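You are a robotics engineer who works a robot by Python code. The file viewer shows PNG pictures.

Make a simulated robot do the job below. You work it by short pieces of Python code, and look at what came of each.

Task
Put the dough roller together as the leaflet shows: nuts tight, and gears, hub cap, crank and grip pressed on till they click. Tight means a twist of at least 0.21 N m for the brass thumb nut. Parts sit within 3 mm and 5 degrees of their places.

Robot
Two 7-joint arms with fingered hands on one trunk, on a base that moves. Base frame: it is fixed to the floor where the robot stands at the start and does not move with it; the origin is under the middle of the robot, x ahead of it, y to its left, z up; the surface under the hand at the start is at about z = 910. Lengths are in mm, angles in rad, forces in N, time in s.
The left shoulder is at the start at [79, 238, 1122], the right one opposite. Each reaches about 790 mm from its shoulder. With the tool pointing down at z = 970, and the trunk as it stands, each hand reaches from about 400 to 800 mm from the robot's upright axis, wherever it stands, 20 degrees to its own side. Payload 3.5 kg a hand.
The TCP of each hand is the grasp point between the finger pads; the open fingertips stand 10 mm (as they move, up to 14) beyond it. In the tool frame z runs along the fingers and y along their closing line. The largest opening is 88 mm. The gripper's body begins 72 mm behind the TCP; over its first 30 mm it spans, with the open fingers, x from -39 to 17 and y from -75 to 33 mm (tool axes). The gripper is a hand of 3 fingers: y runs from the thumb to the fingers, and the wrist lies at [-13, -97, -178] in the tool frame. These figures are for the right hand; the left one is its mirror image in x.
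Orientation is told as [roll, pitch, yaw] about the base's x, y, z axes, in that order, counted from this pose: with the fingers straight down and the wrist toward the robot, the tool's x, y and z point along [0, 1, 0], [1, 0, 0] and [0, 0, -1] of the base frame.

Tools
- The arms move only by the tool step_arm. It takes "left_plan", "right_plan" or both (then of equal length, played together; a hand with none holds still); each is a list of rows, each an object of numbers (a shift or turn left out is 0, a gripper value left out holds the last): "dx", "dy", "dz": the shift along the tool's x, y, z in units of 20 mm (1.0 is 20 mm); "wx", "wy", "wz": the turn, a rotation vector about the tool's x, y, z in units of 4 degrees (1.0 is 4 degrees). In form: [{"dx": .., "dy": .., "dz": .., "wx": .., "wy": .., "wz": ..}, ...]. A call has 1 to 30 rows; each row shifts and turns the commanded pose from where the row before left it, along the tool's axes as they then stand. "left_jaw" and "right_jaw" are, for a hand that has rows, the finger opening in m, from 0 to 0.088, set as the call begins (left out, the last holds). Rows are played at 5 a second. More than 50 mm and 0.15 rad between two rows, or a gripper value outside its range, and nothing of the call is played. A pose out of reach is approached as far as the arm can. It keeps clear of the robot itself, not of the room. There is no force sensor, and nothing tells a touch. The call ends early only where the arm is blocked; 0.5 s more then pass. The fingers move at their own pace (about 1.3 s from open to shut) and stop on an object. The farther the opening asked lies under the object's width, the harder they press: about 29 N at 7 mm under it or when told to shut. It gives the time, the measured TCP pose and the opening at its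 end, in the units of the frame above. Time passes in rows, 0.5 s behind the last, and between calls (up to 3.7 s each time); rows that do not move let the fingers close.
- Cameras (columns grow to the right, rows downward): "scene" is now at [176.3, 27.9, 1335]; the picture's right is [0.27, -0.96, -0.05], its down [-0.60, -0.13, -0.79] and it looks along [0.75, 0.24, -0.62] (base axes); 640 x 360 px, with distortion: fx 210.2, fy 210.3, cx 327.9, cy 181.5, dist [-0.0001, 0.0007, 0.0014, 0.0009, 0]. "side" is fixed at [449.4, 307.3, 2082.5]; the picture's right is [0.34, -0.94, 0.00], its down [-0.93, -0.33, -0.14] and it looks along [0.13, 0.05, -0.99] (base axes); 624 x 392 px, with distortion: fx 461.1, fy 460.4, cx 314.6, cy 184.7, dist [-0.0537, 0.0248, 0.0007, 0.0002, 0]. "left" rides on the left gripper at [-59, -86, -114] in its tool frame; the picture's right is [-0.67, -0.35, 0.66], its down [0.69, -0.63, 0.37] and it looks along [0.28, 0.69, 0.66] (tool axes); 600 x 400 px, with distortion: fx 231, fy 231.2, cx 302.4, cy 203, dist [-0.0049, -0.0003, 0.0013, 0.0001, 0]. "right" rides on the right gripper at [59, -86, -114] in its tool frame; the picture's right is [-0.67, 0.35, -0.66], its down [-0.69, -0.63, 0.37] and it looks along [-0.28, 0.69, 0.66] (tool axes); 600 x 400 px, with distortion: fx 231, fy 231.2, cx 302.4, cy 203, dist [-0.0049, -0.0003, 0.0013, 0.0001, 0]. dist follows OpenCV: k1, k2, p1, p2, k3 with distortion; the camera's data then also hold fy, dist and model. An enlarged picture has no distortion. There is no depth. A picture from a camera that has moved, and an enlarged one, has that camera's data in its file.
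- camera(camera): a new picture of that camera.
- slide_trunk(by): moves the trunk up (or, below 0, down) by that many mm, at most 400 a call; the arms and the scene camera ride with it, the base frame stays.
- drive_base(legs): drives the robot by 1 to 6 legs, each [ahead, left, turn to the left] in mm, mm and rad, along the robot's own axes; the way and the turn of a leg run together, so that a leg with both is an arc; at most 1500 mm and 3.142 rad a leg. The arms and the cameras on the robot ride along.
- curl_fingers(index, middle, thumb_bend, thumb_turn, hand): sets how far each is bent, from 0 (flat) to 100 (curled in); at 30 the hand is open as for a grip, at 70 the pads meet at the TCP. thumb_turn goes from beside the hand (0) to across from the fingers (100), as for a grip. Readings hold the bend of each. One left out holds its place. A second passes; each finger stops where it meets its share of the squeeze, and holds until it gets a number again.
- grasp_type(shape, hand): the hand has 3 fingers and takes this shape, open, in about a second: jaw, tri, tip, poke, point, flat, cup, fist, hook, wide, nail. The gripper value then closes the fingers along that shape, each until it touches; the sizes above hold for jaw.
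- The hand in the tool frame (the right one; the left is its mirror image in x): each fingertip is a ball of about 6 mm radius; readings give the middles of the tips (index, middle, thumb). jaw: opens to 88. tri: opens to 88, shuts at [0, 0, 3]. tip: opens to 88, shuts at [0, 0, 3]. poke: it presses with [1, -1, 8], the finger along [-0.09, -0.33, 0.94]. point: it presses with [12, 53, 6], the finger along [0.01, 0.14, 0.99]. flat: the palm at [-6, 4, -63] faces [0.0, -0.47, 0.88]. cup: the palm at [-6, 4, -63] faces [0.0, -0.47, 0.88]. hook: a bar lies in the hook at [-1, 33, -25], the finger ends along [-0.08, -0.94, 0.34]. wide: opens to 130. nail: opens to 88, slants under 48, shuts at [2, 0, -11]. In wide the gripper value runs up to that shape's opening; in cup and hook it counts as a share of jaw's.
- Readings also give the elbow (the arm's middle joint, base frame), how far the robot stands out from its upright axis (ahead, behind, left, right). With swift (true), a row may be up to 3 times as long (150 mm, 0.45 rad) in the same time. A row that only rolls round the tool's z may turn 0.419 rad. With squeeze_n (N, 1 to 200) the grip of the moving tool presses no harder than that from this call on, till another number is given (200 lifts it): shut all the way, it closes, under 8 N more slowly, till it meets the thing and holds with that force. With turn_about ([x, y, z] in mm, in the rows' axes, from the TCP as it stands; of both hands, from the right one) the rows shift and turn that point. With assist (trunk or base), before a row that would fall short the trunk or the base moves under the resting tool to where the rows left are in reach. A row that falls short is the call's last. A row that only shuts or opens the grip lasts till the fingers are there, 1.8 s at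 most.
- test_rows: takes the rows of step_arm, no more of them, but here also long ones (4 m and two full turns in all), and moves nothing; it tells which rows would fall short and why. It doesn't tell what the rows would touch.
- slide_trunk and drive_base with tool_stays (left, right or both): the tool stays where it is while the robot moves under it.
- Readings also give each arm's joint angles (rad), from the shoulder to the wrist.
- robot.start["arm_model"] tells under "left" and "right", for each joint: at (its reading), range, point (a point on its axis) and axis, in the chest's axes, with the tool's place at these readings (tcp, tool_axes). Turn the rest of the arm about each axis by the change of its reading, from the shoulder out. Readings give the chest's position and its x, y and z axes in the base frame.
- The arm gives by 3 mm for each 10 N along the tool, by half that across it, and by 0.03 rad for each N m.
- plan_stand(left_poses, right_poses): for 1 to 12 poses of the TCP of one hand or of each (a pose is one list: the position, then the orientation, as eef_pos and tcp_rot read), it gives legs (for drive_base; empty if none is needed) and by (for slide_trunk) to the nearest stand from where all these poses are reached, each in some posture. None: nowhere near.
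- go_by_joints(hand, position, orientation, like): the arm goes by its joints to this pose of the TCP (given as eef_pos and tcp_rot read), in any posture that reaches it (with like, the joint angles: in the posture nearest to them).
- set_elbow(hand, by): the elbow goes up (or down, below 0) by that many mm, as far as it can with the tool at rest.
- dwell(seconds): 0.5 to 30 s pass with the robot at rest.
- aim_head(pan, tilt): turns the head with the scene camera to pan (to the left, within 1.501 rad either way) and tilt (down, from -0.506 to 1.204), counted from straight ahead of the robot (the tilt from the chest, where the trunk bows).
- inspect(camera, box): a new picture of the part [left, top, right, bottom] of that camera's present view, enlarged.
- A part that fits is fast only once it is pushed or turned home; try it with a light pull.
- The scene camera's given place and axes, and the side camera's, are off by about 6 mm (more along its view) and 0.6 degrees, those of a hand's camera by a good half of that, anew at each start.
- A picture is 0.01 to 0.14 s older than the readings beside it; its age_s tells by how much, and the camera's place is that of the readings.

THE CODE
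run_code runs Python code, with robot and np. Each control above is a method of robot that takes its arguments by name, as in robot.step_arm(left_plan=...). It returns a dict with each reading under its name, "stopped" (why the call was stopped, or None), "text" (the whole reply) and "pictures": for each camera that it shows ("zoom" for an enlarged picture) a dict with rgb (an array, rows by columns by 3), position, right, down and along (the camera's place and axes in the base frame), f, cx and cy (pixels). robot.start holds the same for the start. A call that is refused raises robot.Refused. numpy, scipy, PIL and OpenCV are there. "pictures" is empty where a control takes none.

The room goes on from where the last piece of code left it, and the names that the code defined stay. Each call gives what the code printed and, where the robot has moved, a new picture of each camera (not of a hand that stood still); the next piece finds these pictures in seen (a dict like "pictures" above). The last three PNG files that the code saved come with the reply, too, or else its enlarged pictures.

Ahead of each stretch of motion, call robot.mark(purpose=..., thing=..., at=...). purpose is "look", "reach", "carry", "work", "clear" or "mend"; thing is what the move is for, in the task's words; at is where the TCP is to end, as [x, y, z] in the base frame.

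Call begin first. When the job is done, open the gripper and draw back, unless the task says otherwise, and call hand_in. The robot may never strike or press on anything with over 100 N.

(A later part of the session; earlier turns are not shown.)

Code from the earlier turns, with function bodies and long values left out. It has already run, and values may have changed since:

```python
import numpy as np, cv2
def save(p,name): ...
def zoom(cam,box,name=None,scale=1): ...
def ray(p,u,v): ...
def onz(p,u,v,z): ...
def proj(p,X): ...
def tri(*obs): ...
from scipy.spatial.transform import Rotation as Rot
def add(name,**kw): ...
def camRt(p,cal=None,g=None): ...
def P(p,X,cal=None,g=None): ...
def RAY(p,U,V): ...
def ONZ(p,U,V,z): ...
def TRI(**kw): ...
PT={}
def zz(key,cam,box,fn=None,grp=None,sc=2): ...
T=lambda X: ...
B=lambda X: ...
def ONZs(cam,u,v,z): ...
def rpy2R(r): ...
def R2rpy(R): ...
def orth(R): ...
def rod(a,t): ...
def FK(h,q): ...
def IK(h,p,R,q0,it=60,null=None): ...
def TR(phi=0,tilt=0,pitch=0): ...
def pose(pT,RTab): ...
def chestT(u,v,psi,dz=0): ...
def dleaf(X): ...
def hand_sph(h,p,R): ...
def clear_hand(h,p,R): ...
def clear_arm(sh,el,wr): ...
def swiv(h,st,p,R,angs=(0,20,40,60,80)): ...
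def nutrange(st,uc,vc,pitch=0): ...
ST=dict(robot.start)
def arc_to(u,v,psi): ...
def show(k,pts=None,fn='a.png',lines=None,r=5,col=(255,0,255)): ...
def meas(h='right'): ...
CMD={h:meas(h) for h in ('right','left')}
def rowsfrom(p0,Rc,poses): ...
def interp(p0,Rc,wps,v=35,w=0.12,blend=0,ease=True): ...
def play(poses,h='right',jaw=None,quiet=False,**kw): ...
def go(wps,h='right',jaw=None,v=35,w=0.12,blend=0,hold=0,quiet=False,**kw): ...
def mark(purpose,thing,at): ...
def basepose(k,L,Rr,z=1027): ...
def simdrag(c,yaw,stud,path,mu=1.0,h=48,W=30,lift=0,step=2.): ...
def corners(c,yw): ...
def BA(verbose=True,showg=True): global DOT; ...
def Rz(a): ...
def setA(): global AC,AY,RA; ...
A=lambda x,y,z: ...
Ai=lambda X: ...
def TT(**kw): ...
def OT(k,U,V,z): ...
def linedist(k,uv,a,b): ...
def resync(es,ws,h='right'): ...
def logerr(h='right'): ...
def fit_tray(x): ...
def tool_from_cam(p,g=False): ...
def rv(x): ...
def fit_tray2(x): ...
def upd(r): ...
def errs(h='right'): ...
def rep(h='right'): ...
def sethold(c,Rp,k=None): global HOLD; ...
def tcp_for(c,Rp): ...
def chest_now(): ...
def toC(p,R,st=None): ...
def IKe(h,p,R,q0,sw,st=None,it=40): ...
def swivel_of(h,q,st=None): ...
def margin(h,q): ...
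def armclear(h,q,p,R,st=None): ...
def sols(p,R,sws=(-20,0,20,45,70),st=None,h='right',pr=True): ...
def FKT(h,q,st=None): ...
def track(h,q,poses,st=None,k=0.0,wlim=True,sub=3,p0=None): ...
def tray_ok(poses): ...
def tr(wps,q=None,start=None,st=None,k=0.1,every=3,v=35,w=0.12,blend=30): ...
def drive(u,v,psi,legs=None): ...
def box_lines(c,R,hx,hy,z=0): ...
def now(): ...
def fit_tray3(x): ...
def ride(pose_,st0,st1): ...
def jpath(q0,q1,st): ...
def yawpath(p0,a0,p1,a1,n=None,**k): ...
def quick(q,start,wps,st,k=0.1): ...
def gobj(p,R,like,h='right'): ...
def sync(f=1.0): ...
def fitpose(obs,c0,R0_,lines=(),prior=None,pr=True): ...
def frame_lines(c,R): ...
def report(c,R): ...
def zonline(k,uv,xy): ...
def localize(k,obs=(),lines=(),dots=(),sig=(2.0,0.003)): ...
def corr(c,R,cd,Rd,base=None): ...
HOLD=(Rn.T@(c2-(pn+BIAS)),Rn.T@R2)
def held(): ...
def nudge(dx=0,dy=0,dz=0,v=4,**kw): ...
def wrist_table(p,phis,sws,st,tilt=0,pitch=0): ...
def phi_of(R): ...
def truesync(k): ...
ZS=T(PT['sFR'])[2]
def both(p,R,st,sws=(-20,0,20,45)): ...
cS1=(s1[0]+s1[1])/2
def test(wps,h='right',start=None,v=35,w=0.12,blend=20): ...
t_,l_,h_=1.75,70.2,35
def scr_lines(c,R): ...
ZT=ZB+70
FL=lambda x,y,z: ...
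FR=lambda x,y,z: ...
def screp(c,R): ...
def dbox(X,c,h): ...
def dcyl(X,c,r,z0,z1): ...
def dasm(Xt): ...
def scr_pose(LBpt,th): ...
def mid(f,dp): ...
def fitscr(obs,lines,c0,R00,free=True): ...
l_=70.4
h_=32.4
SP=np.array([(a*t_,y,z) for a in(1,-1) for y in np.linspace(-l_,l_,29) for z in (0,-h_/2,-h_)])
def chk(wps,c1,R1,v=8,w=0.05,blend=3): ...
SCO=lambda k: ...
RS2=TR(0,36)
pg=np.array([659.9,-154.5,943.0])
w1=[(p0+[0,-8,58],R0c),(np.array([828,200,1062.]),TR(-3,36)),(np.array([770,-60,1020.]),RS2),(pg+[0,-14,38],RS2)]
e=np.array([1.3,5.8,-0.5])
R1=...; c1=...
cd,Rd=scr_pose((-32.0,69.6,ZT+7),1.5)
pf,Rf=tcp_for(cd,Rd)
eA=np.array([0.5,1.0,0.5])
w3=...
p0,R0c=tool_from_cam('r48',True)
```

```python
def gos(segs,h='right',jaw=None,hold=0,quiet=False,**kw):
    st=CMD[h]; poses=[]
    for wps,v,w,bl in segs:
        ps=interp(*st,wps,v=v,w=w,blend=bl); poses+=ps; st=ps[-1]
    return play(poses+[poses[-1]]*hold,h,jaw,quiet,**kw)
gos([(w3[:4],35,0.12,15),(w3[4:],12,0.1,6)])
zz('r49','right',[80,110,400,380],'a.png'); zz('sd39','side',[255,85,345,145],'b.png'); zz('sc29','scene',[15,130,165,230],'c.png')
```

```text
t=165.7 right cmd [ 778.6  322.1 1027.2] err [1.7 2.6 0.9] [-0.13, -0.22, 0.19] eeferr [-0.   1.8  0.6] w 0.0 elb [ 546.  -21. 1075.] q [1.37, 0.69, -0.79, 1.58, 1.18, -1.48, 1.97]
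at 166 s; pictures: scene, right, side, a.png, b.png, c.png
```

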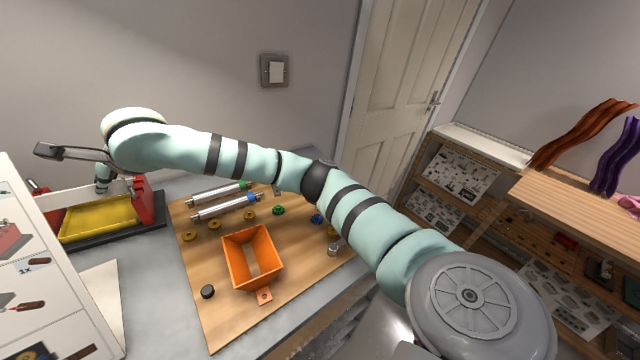

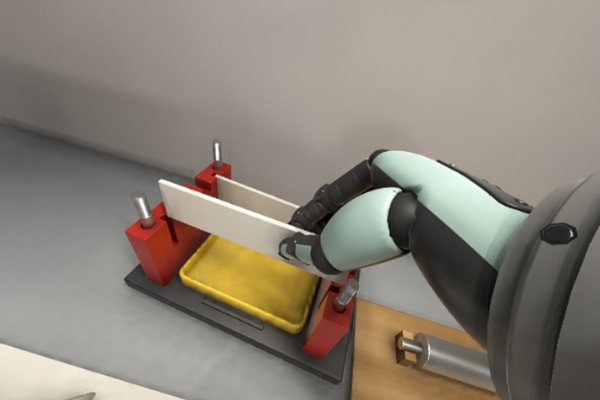

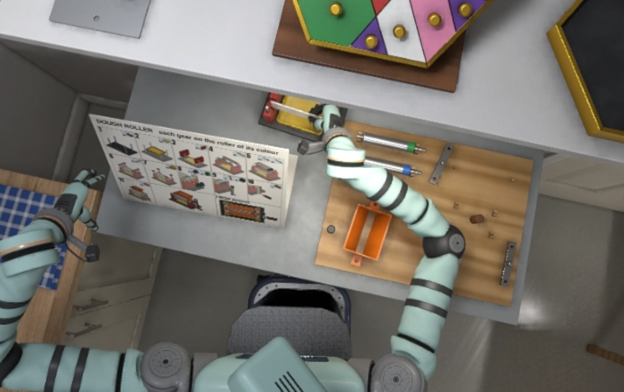

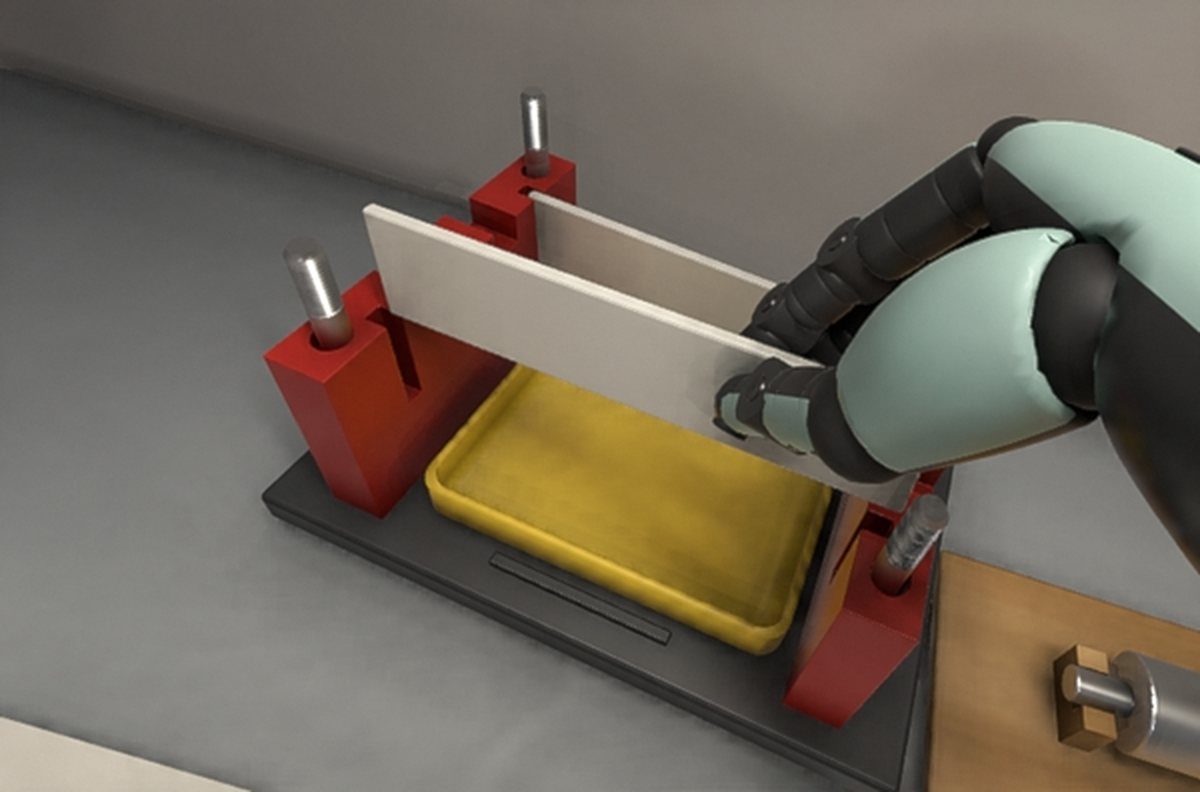

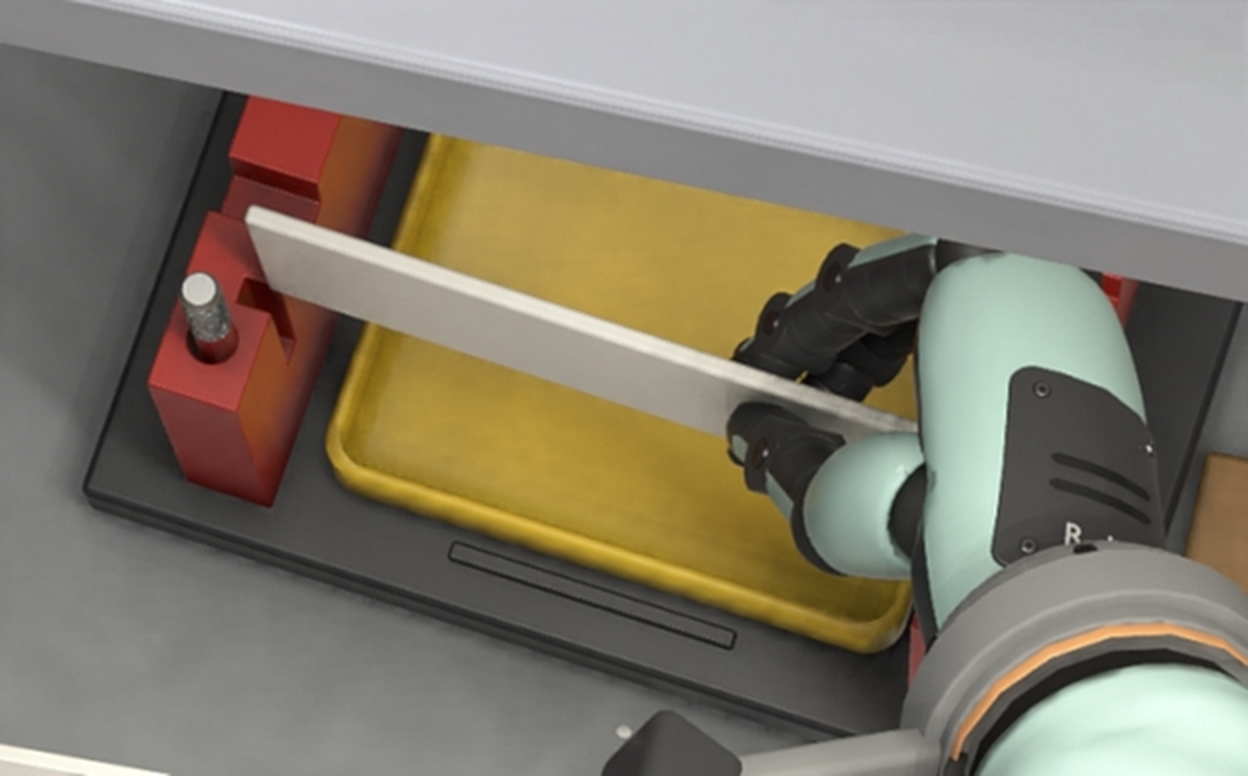

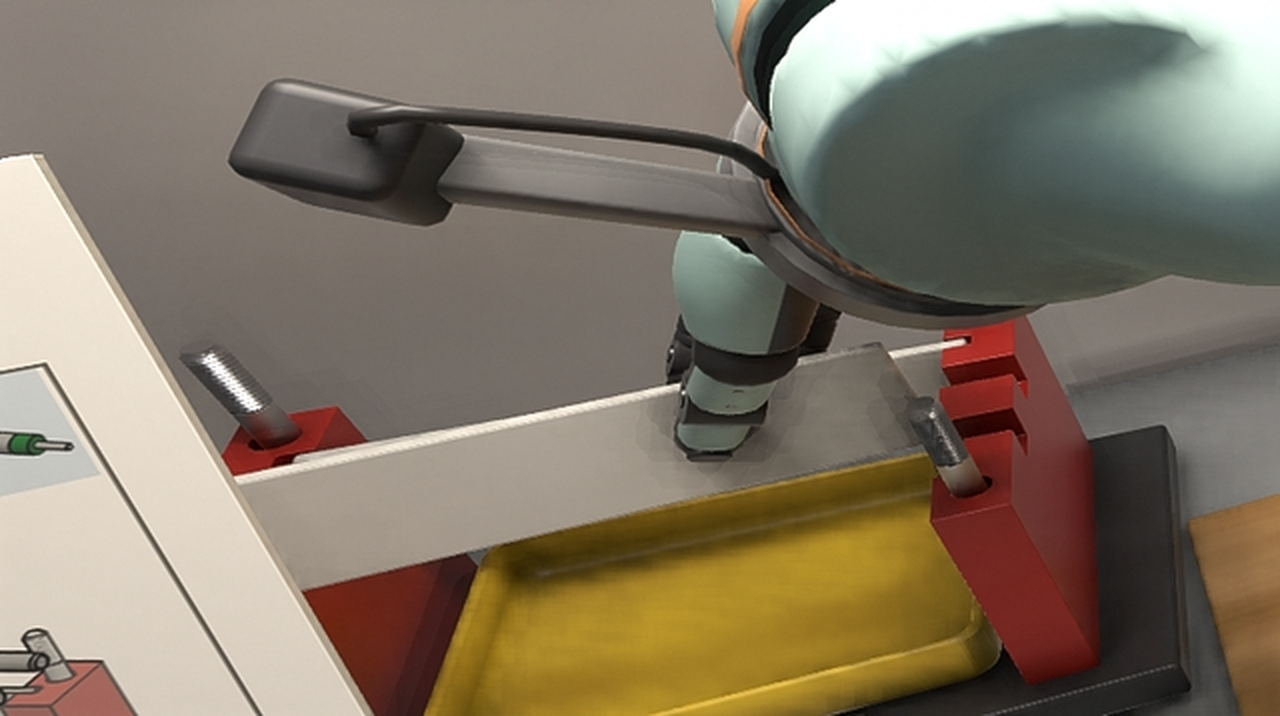

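```python
localize('r49',obs=[('r49',(264,356),FL(-55.5,8.8,0)),('r49',(323,382),FL(-55.5,-8.8,0)),('r49',(382,518),FL(-55.5,-8.8,-70)),('r49',(576,164),FL(55.5,-8.8,0)),('r49',(471,196),FL(20.05,8.8,0)),('r49',(515,214),FL(20.05,-8.8,0)),('r49',(300,250),A(-44,75,ZS)),('r49',(533,93),A(44,75,ZS)),('r49',(933,514),A(-44,-75,ZS)),('r49',(920,642),FR(-55.5,-8.8,0)),('r49',(843,607),FR(-55.5,8.8,0)),('r49',(838,728),FR(-55.5,-8.8,-70)),('r49',(785,703),FR(-55.5,8.8,-70))],dots=[('sd39',(623,732))])
localize('sc29',obs=[('sc29',(920,404),A(-44,-75,ZS)),('sc29',(1008,504),FR(-55.5,-8.8,0)),('sc29',(931,521),FR(-55.5,8.8,0)),('sc29',(1098,664),FR(-55.5,-8.8,-70)),('sc29',(200,353),A(44,75,ZS)),('sc29',(336,407),FL(55.5,-8.8,0))])
c2,R2=fitpose([('r49',(363,210),(-t_,l_,0)),('r49',(372,203),(t_,l_,0)),('r49',(390,311),(-t_,l_,-h_)),('r49',(902,516),(-t_,-l_,-h_)),('sd39',(250,204),(t_,l_,0)),('sd39',(245,219),(-t_,l_,0)),('sd39',(270,289),(-t_,l_,-h_)),('sc29',(881,346),(-t_,-l_,0))],cd,Rd,
 lines=[('r49',(700,322),(t_,l_,0),(t_,-l_,0)),('sd39',(730,360),(t_,l_,0),(t_,-l_,0)),('sd39',(915,424),(t_,l_,0),(t_,-l_,0)),('sd39',(700,430),(-t_,l_,-h_),(-t_,-l_,-h_)),('sc29',(310,590),(-t_,l_,-h_),(-t_,-l_,-h_)),('sc29',(700,497),(-t_,l_,-h_),(-t_,-l_,-h_)),('sc29',(245,486),(-t_,l_,0),(-t_,-l_,0))])
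screp(c2,R2)
for uv in [(367,316),(378,306),(385,326)]: print(Ai(OT('r49',*uv,ZT)))
for uv in [(889,540),(894,522),(861,527),(867,510)]: print(Ai(OT('r49',*uv,ZT)))
for uv in [(237,302),(245,278),(271,311),(279,287)]: print('sd',Ai(OT('sd39',*uv,ZT)))
for uv in [(987,514),(954,504)]: print('sd',Ai(OT('sd36',*uv,ZT)))
show('r49',fn='a.png',lines=scr_lines(c2,R2))
```

```text
loc [-0.  -1.3 -1.8] [-0.0, -0.07, 0.12] res [-1. -1.  1.  0.  1.  3.  1. -0. -2.  1.  2.  2.  1. -2.  0.  0.  0. -3. -1. -1. -1. -0.  1.  1. -3. -1. -0. -2.]
loc [-0.8  0.6  0.6] [0.1, -0.01, -0.1] res [ 2.  3.  0. -2. -3. -1.  1.  1. -2. -1.  2.  0.]
fit [ 784.9  356.1 1036.8] [-2.22, 3.77, -1.74] sd [0.11, 0.1, 0.15, 0.12, 0.24, 0.09] res [-1. -1.  2. -1.  1.  1. -0.  1.  2.  1.  0.  3. -0. -0. -3.  3.  0. -1.  3.  0. -0. -1.  2.]
  rot in A [-4.1, 3.54, -1.69] {'LB': [-30.7, 67.8, 999.5], 'LT': [-28.7, 70.1, 1031.7], 'RB': [-34.6, -72.6, 1009.7], 'RT': [-32.5, -70.3, 1041.9]}
[-35.2  73.2 997.6]
[-31.1  73.5 997.6]
[-35.9  67.1 997.6]
[-35.7 -73.2 997.6]
[-30.7 -73.3 997.6]
[-35.5 -66.  997.6]
[-30.5 -66.3 997.6]
sd [-36.4  73.3 997.6]
sd [-31.5  73.4 997.6]
sd [-36.   66.6 997.6]
sd [-31.1  66.7 997.6]
sd [-31.3 -74.  997.6]
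sd [-31.4 -67.5 997.6]
at 166 s; pictures: a.png
```

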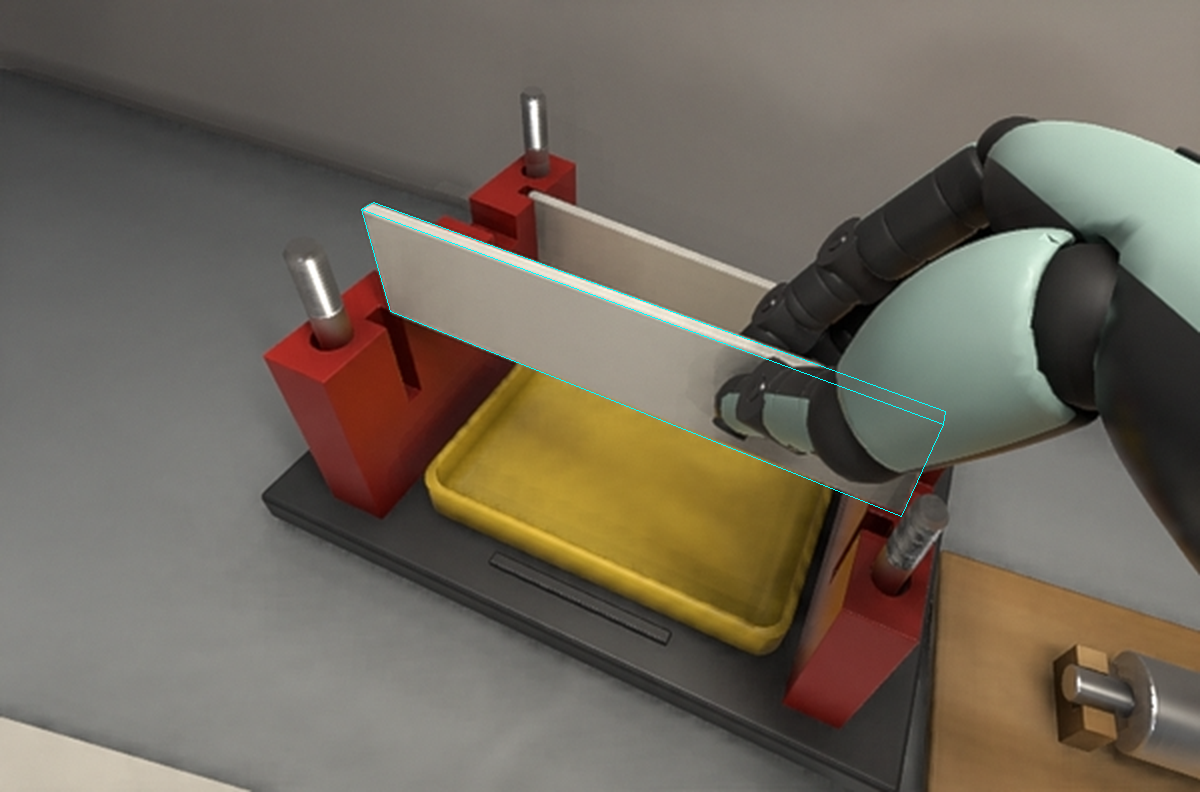

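```python
def scr_pose2(LBpt,th,lean=0,yaw=0):
    R=RA@rv([0,0,yaw])@rv([0,lean,0])@rv([-th,0,0]); return A(*LBpt)-R@np.array([0,l_,-h_]),R
cd,Rd=scr_pose2((-33.6,68.9,999.3),3.5,2.3,0.15); screp(cd,Rd)
pf,Rf=corr(c2,R2,cd,Rd); print(pf-CMD['right'][0],clear_hand('right',pf+[1.7,1.3,-1],Rf))
gos([([(pf,Rf)],2,0.02,0),([(pf+[0,0,-6.5],Rf)],2.5,0.02,0)])
zz('r50','right',[140,170,210,240],'a.png'); zz('sd40','side',[255,85,345,145],'b.png'); zz('r51','right',[310,255,370,315],'c.png')
```

```text
rot in A [-3.5, 2.29, 0.22] {'LB': [-33.6, 68.9, 999.3], 'LT': [-32.3, 70.9, 1031.6], 'RB': [-32.9, -71.6, 1007.9], 'RT': [-31.6, -69.7, 1040.2]}
[ 0.1  0.8 -1.3] 15.011451361899681
t=167.6 right cmd [ 778.7  322.8 1019.4] err [ 0.9  2.4 -1.7] [-0.01, -0.21, 0.04] eeferr [-1.1  2.9 -1.3] w 0.0 elb [ 544.  -25. 1066.] q [1.34, 0.7, -0.79, 1.6, 1.14, -1.42, 1.93]
at 168 s; pictures: scene, right, side, a.png, b.png, c.png
```

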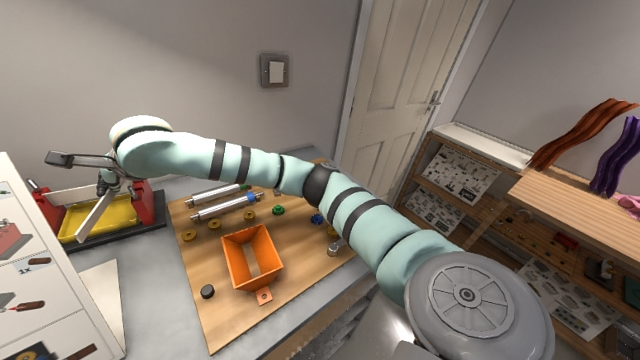

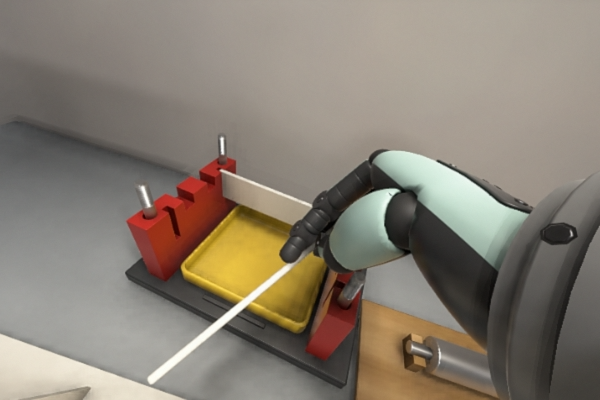

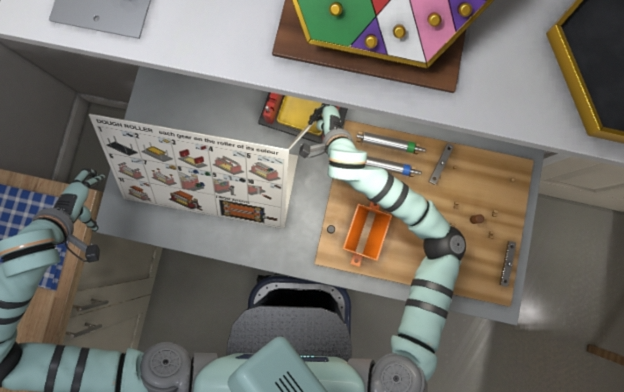

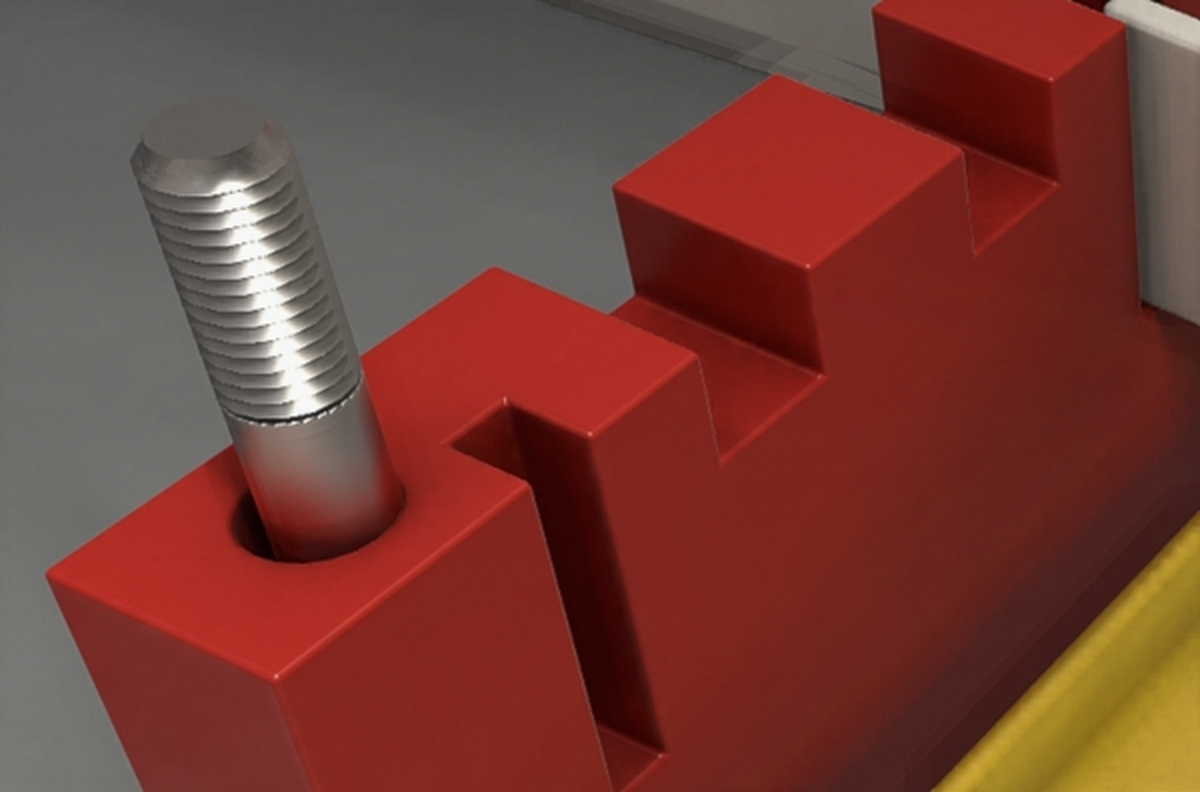

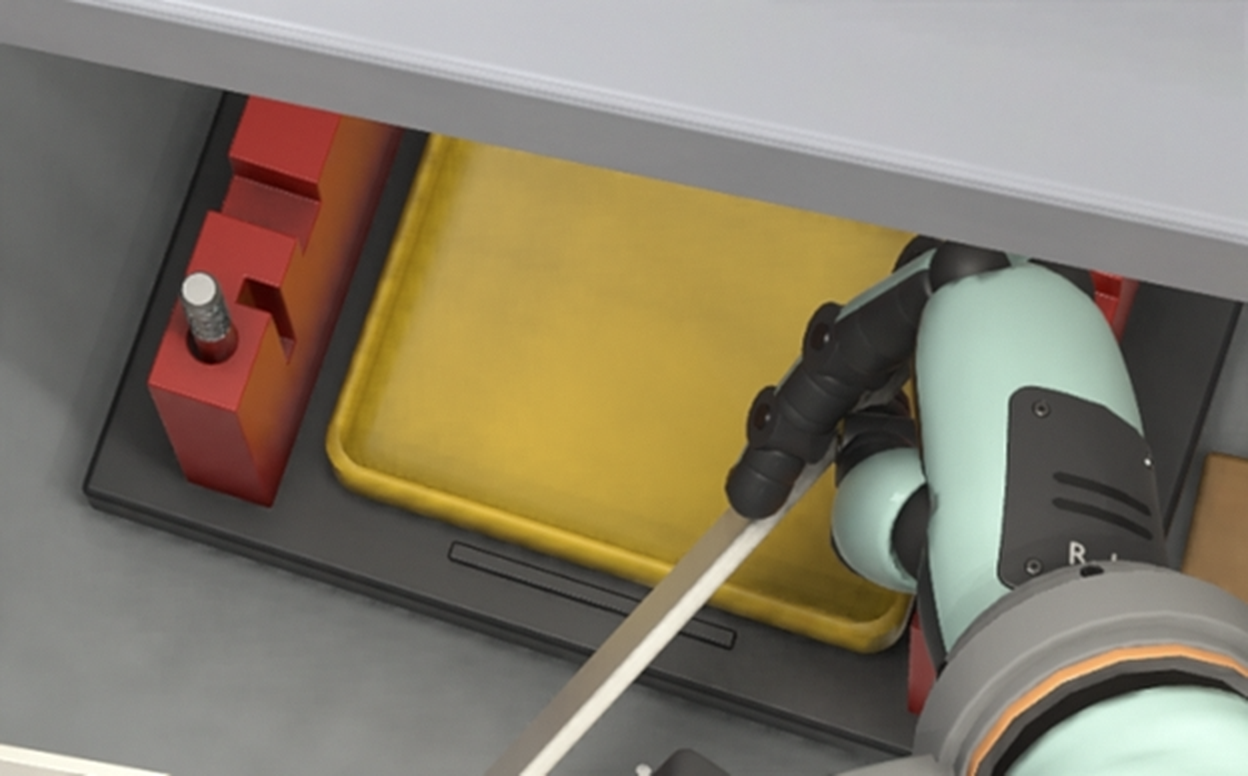

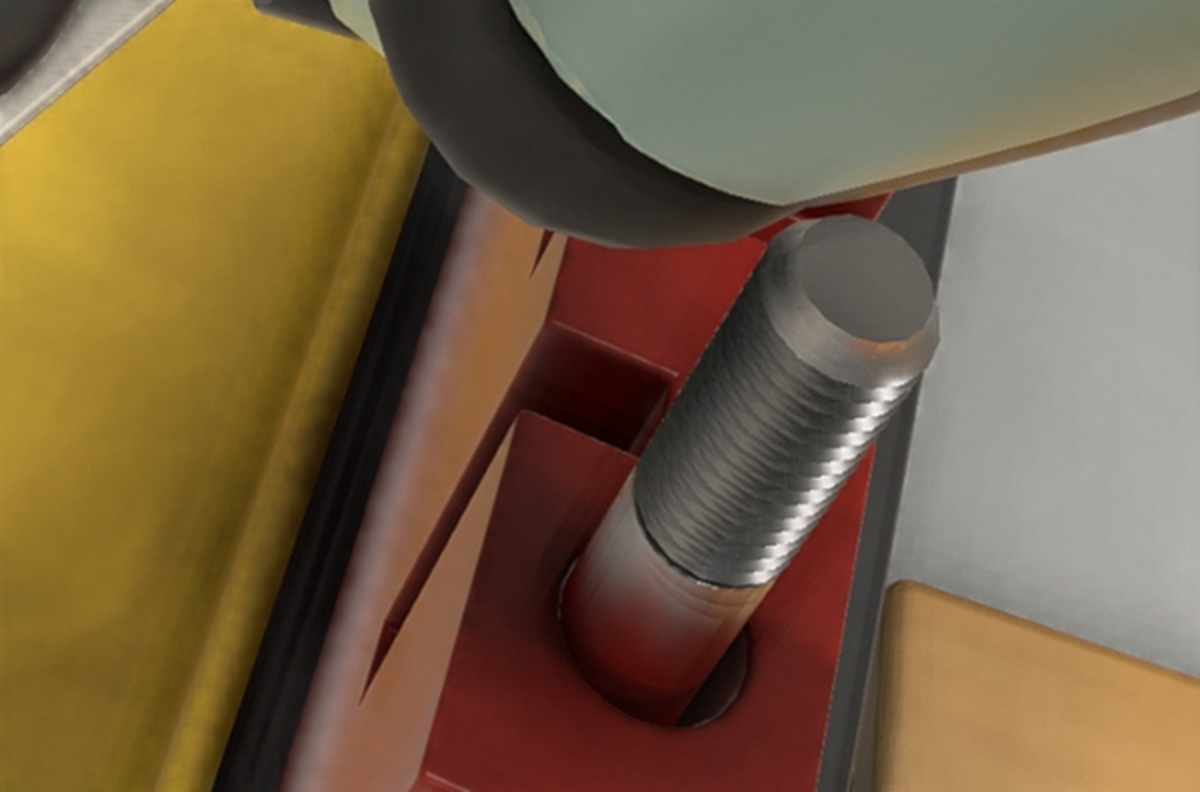

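```python
print({k:v for k,v in ST.items() if 'right' in k})
zz('r52','right',[110,170,410,400],'a.png'); zz('sd41','side',[265,95,355,165],'b.png'); zz('sc30','scene',[50,160,170,250],'c.png')
```

```text
{'right_eef_pos': [730.0, 421.9, 1018.1], 'right_tcp_rot': [0.604, -0.074, 0.039], 'right_gripper_width': 0.0, 'right_shape': 'wide', 'right_bend': [79.0, 70.0, 76.0, 100.0], 'right_fingertips': [[3.2, -13.7, -7.5], [-9.6, 6.0, 2.3], [-15.9, 9.3, -6.3]], 'right_joint angles': [1.339, 0.695, -0.791, 1.597, 1.136, -1.415, 1.929], 'right_elbow': [543.1, 44.4, 1066.2], "right joints allow a turn about the tool's z of": [1.047, -0.873]}
at 168 s; pictures: a.png, b.png, c.png
```

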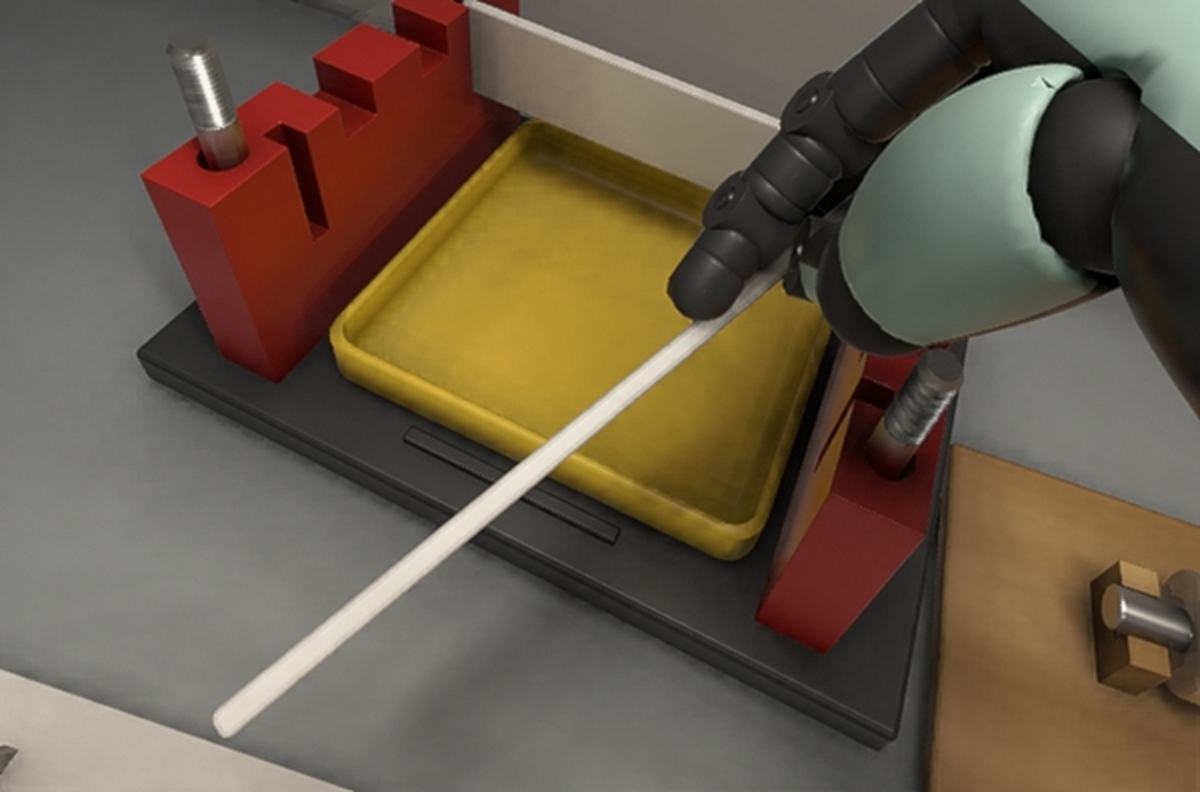

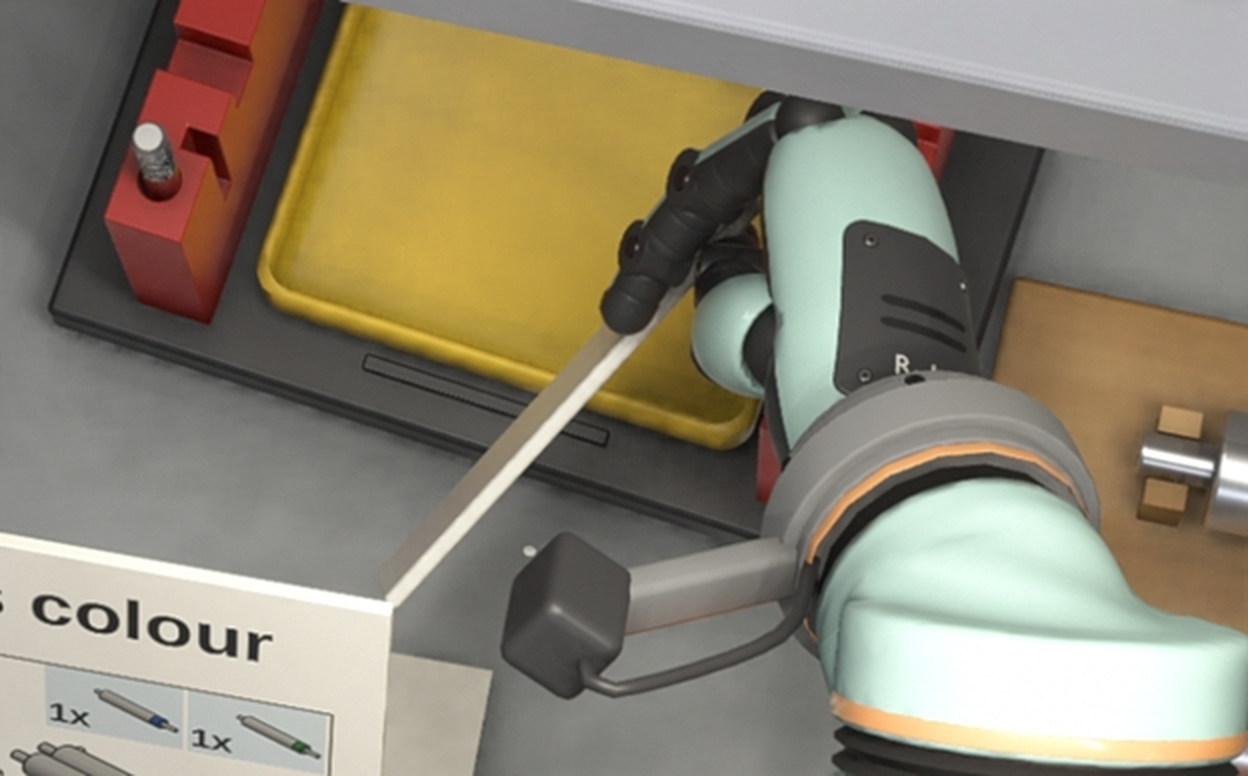

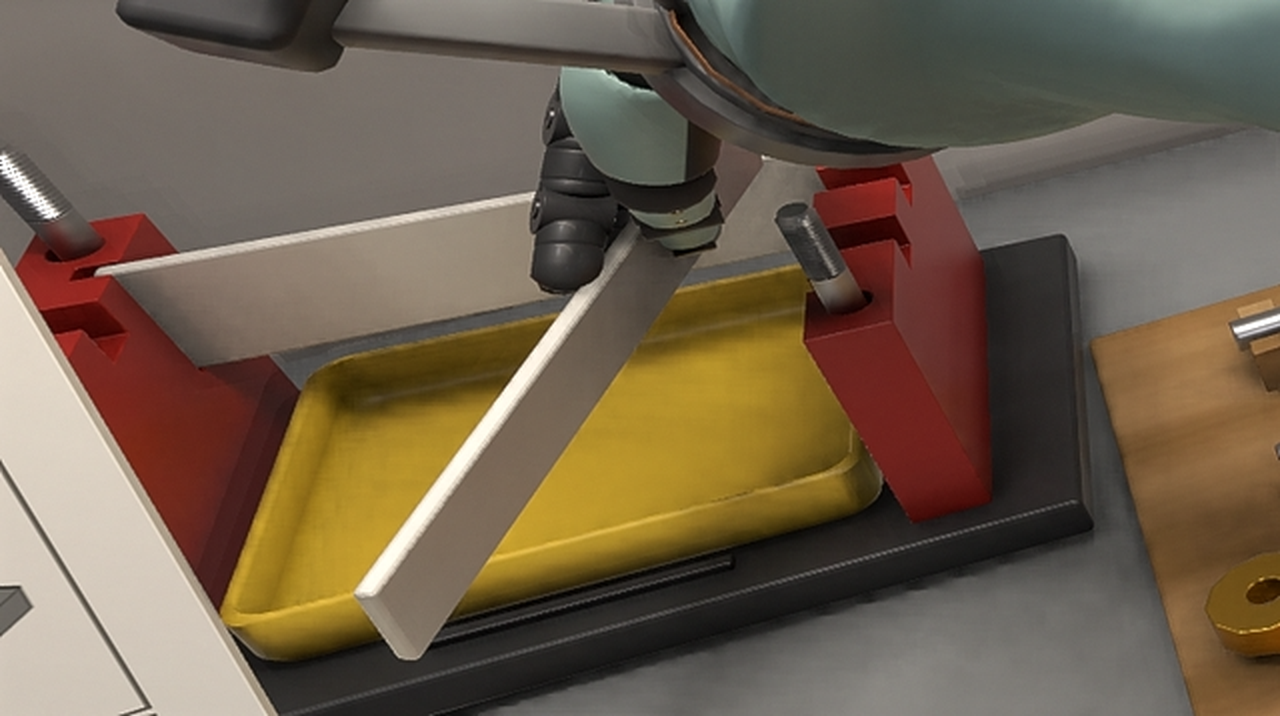

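```python
localize('r52',obs=[('r52',(142,176),FL(-55.5,8.8,0)),('r52',(212,207),FL(-55.5,-8.8,0)),('r52',(278,382),FL(-55.5,-8.8,-70)),('r52',(280,82),FL(-20.05,8.8,0)),('r52',(339,108),FL(-20.05,-8.8,0)),('r52',(190,43),A(-44,75,ZS)),('r52',(943,367),A(-44,-75,ZS)),('r52',(924,535),FR(-55.5,-8.8,0)),('r52',(829,496),FR(-55.5,8.8,0)),('r52',(823,654),FR(-55.5,-8.8,-70)),('r52',(756,622),FR(-55.5,8.8,-70))],dots=[('sd41',(530,551))])
localize('sc30',obs=[('sc30',(792,212),A(-44,-75,ZS)),('sc30',(893,322),FR(-55.5,-8.8,0)),('sc30',(805,341),FR(-55.5,8.8,0)),('sc30',(991,501),FR(-55.5,-8.8,-70)),('sc30',(143,214),FL(55.5,-8.8,0))])
c0_=CMD['right'][0]+[-25,5,5]
c4,R4=fitpose([('r52',(212,720),(t_,l_,0)),('r52',(226,739),(-t_,l_,0)),('sc30',(356,595),(t_,l_,0)),('sc30',(372,598),(-t_,l_,0)),('sc30',(415,660),(-t_,l_,-h_)),('sc30',(398,656),(t_,l_,-h_)),('sd41',(378,575),(t_,l_,-h_))],c0_,RA@rv([0,0,65]),
 lines=[('r52',(700,345),(-t_,l_,0),(-t_,-l_,0)),('r52',(690,325),(t_,l_,0),(t_,-l_,0)),('sd41',(640,345),(-t_,l_,0),(-t_,-l_,0)),('sd41',(400,602),(-t_,l_,0),(-t_,-l_,0)),('sd41',(600,328),(t_,l_,-h_),(t_,-l_,-h_)),('sc30',(560,322),(t_,l_,0),(t_,-l_,0)),('sc30',(690,270),(-t_,l_,-h_),(-t_,-l_,-h_)),('sc30',(762,165),(-t_,l_,-h_),(-t_,-l_,-h_))])
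screp(c4,R4); sethold(c4,R4,'r52'); print(HOLD[0],HOLD[1].round(2))
p,R=tool_from_cam('r52',True); print('tcp',Ai(p))
for n,x in zip('IMT',ST['right_fingertips']): print(n,(HOLD[1].T@(np.array(x)-HOLD[0])).round(1))
show('r52',fn='a.png',lines=scr_lines(c4,R4)); show('sd41',fn='b.png',lines=scr_lines(c4,R4)); show('sc30',fn='c.png',lines=scr_lines(c4,R4))
for yaw in (0,180):
    cd=A(-33,0,ZT+36); pf,Rf=tcp_for(cd,RA@rv([0,0,yaw])); print(yaw,pf,'wrist',pf+Rf@[-13,-97,-178],'cam',pf+Rf@[63,-96,-123],clear_hand('right',pf,Rf),Rf.round(2).tolist())
```

```text
loc [-0.  -1.2 -0. ] [0.01, -0.16, 0.25] res [-0. -2. -0.  0.  2.  4. -1. -0.  2.  0. -1.  0.  0.  3.  0.  1.  0. -5.  1.  1. -2. -2. -0. -1.]
loc [1.  1.  0.1] [0.07, 0.02, -0.08] res [ 3.  2. -2. -2. -3. -1.  1.  1.  0. -0.]
fit [ 754.1  325.1 1021.4] [11.63, -20.33, 1.53] sd [0.11, 0.09, 0.17, 0.17, 0.19, 0.09] res [-3. -4. -2.  3. -1. -1.  6. -2.  4.  0. -1.  2. -3. -5. -2. -2.  3. -1.  3.  3. -1. -1.]
  rot in A [1.44, -24.73, 65.58] {'LB': [-109.9, 3.2, 977.7], 'LT': [-120.2, -4.5, 1007.4], 'RB': [14.6, -56.3, 1005.6], 'RT': [4.3, -64.0, 1035.4]}
[  1.8 -25.4  -5.4] [[ 0.9  0.3  0.3]
 [ 0.4 -0.9 -0.2]
 [ 0.2  0.3 -0.9]]
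tcp [ -32.2  -32.1 1017.9]
I [  5.3 -10.8  -0.6]
M [  3.7 -28.5 -18.8]
T [ -2.7 -36.3 -14. ]
0 [ 789.7  334.4 1021.7] wrist [ 701.9  363.3 1202.6] cam [ 786.9  394.9 1178.7] -0.1256019390224381 [[0.92, 0.29, 0.27], [0.19, -0.93, 0.33], [0.34, -0.25, -0.91]]
180 [ 775.4  378.6 1021.7] wrist [ 863.2  349.7 1202.6] cam [ 778.2  318.  1178.7] 9.795952549261074 [[-0.92, -0.29, -0.27], [-0.19, 0.93, -0.33], [0.34, -0.25, -0.91]]
at 168 s; pictures: a.png, b.png, c.png
```

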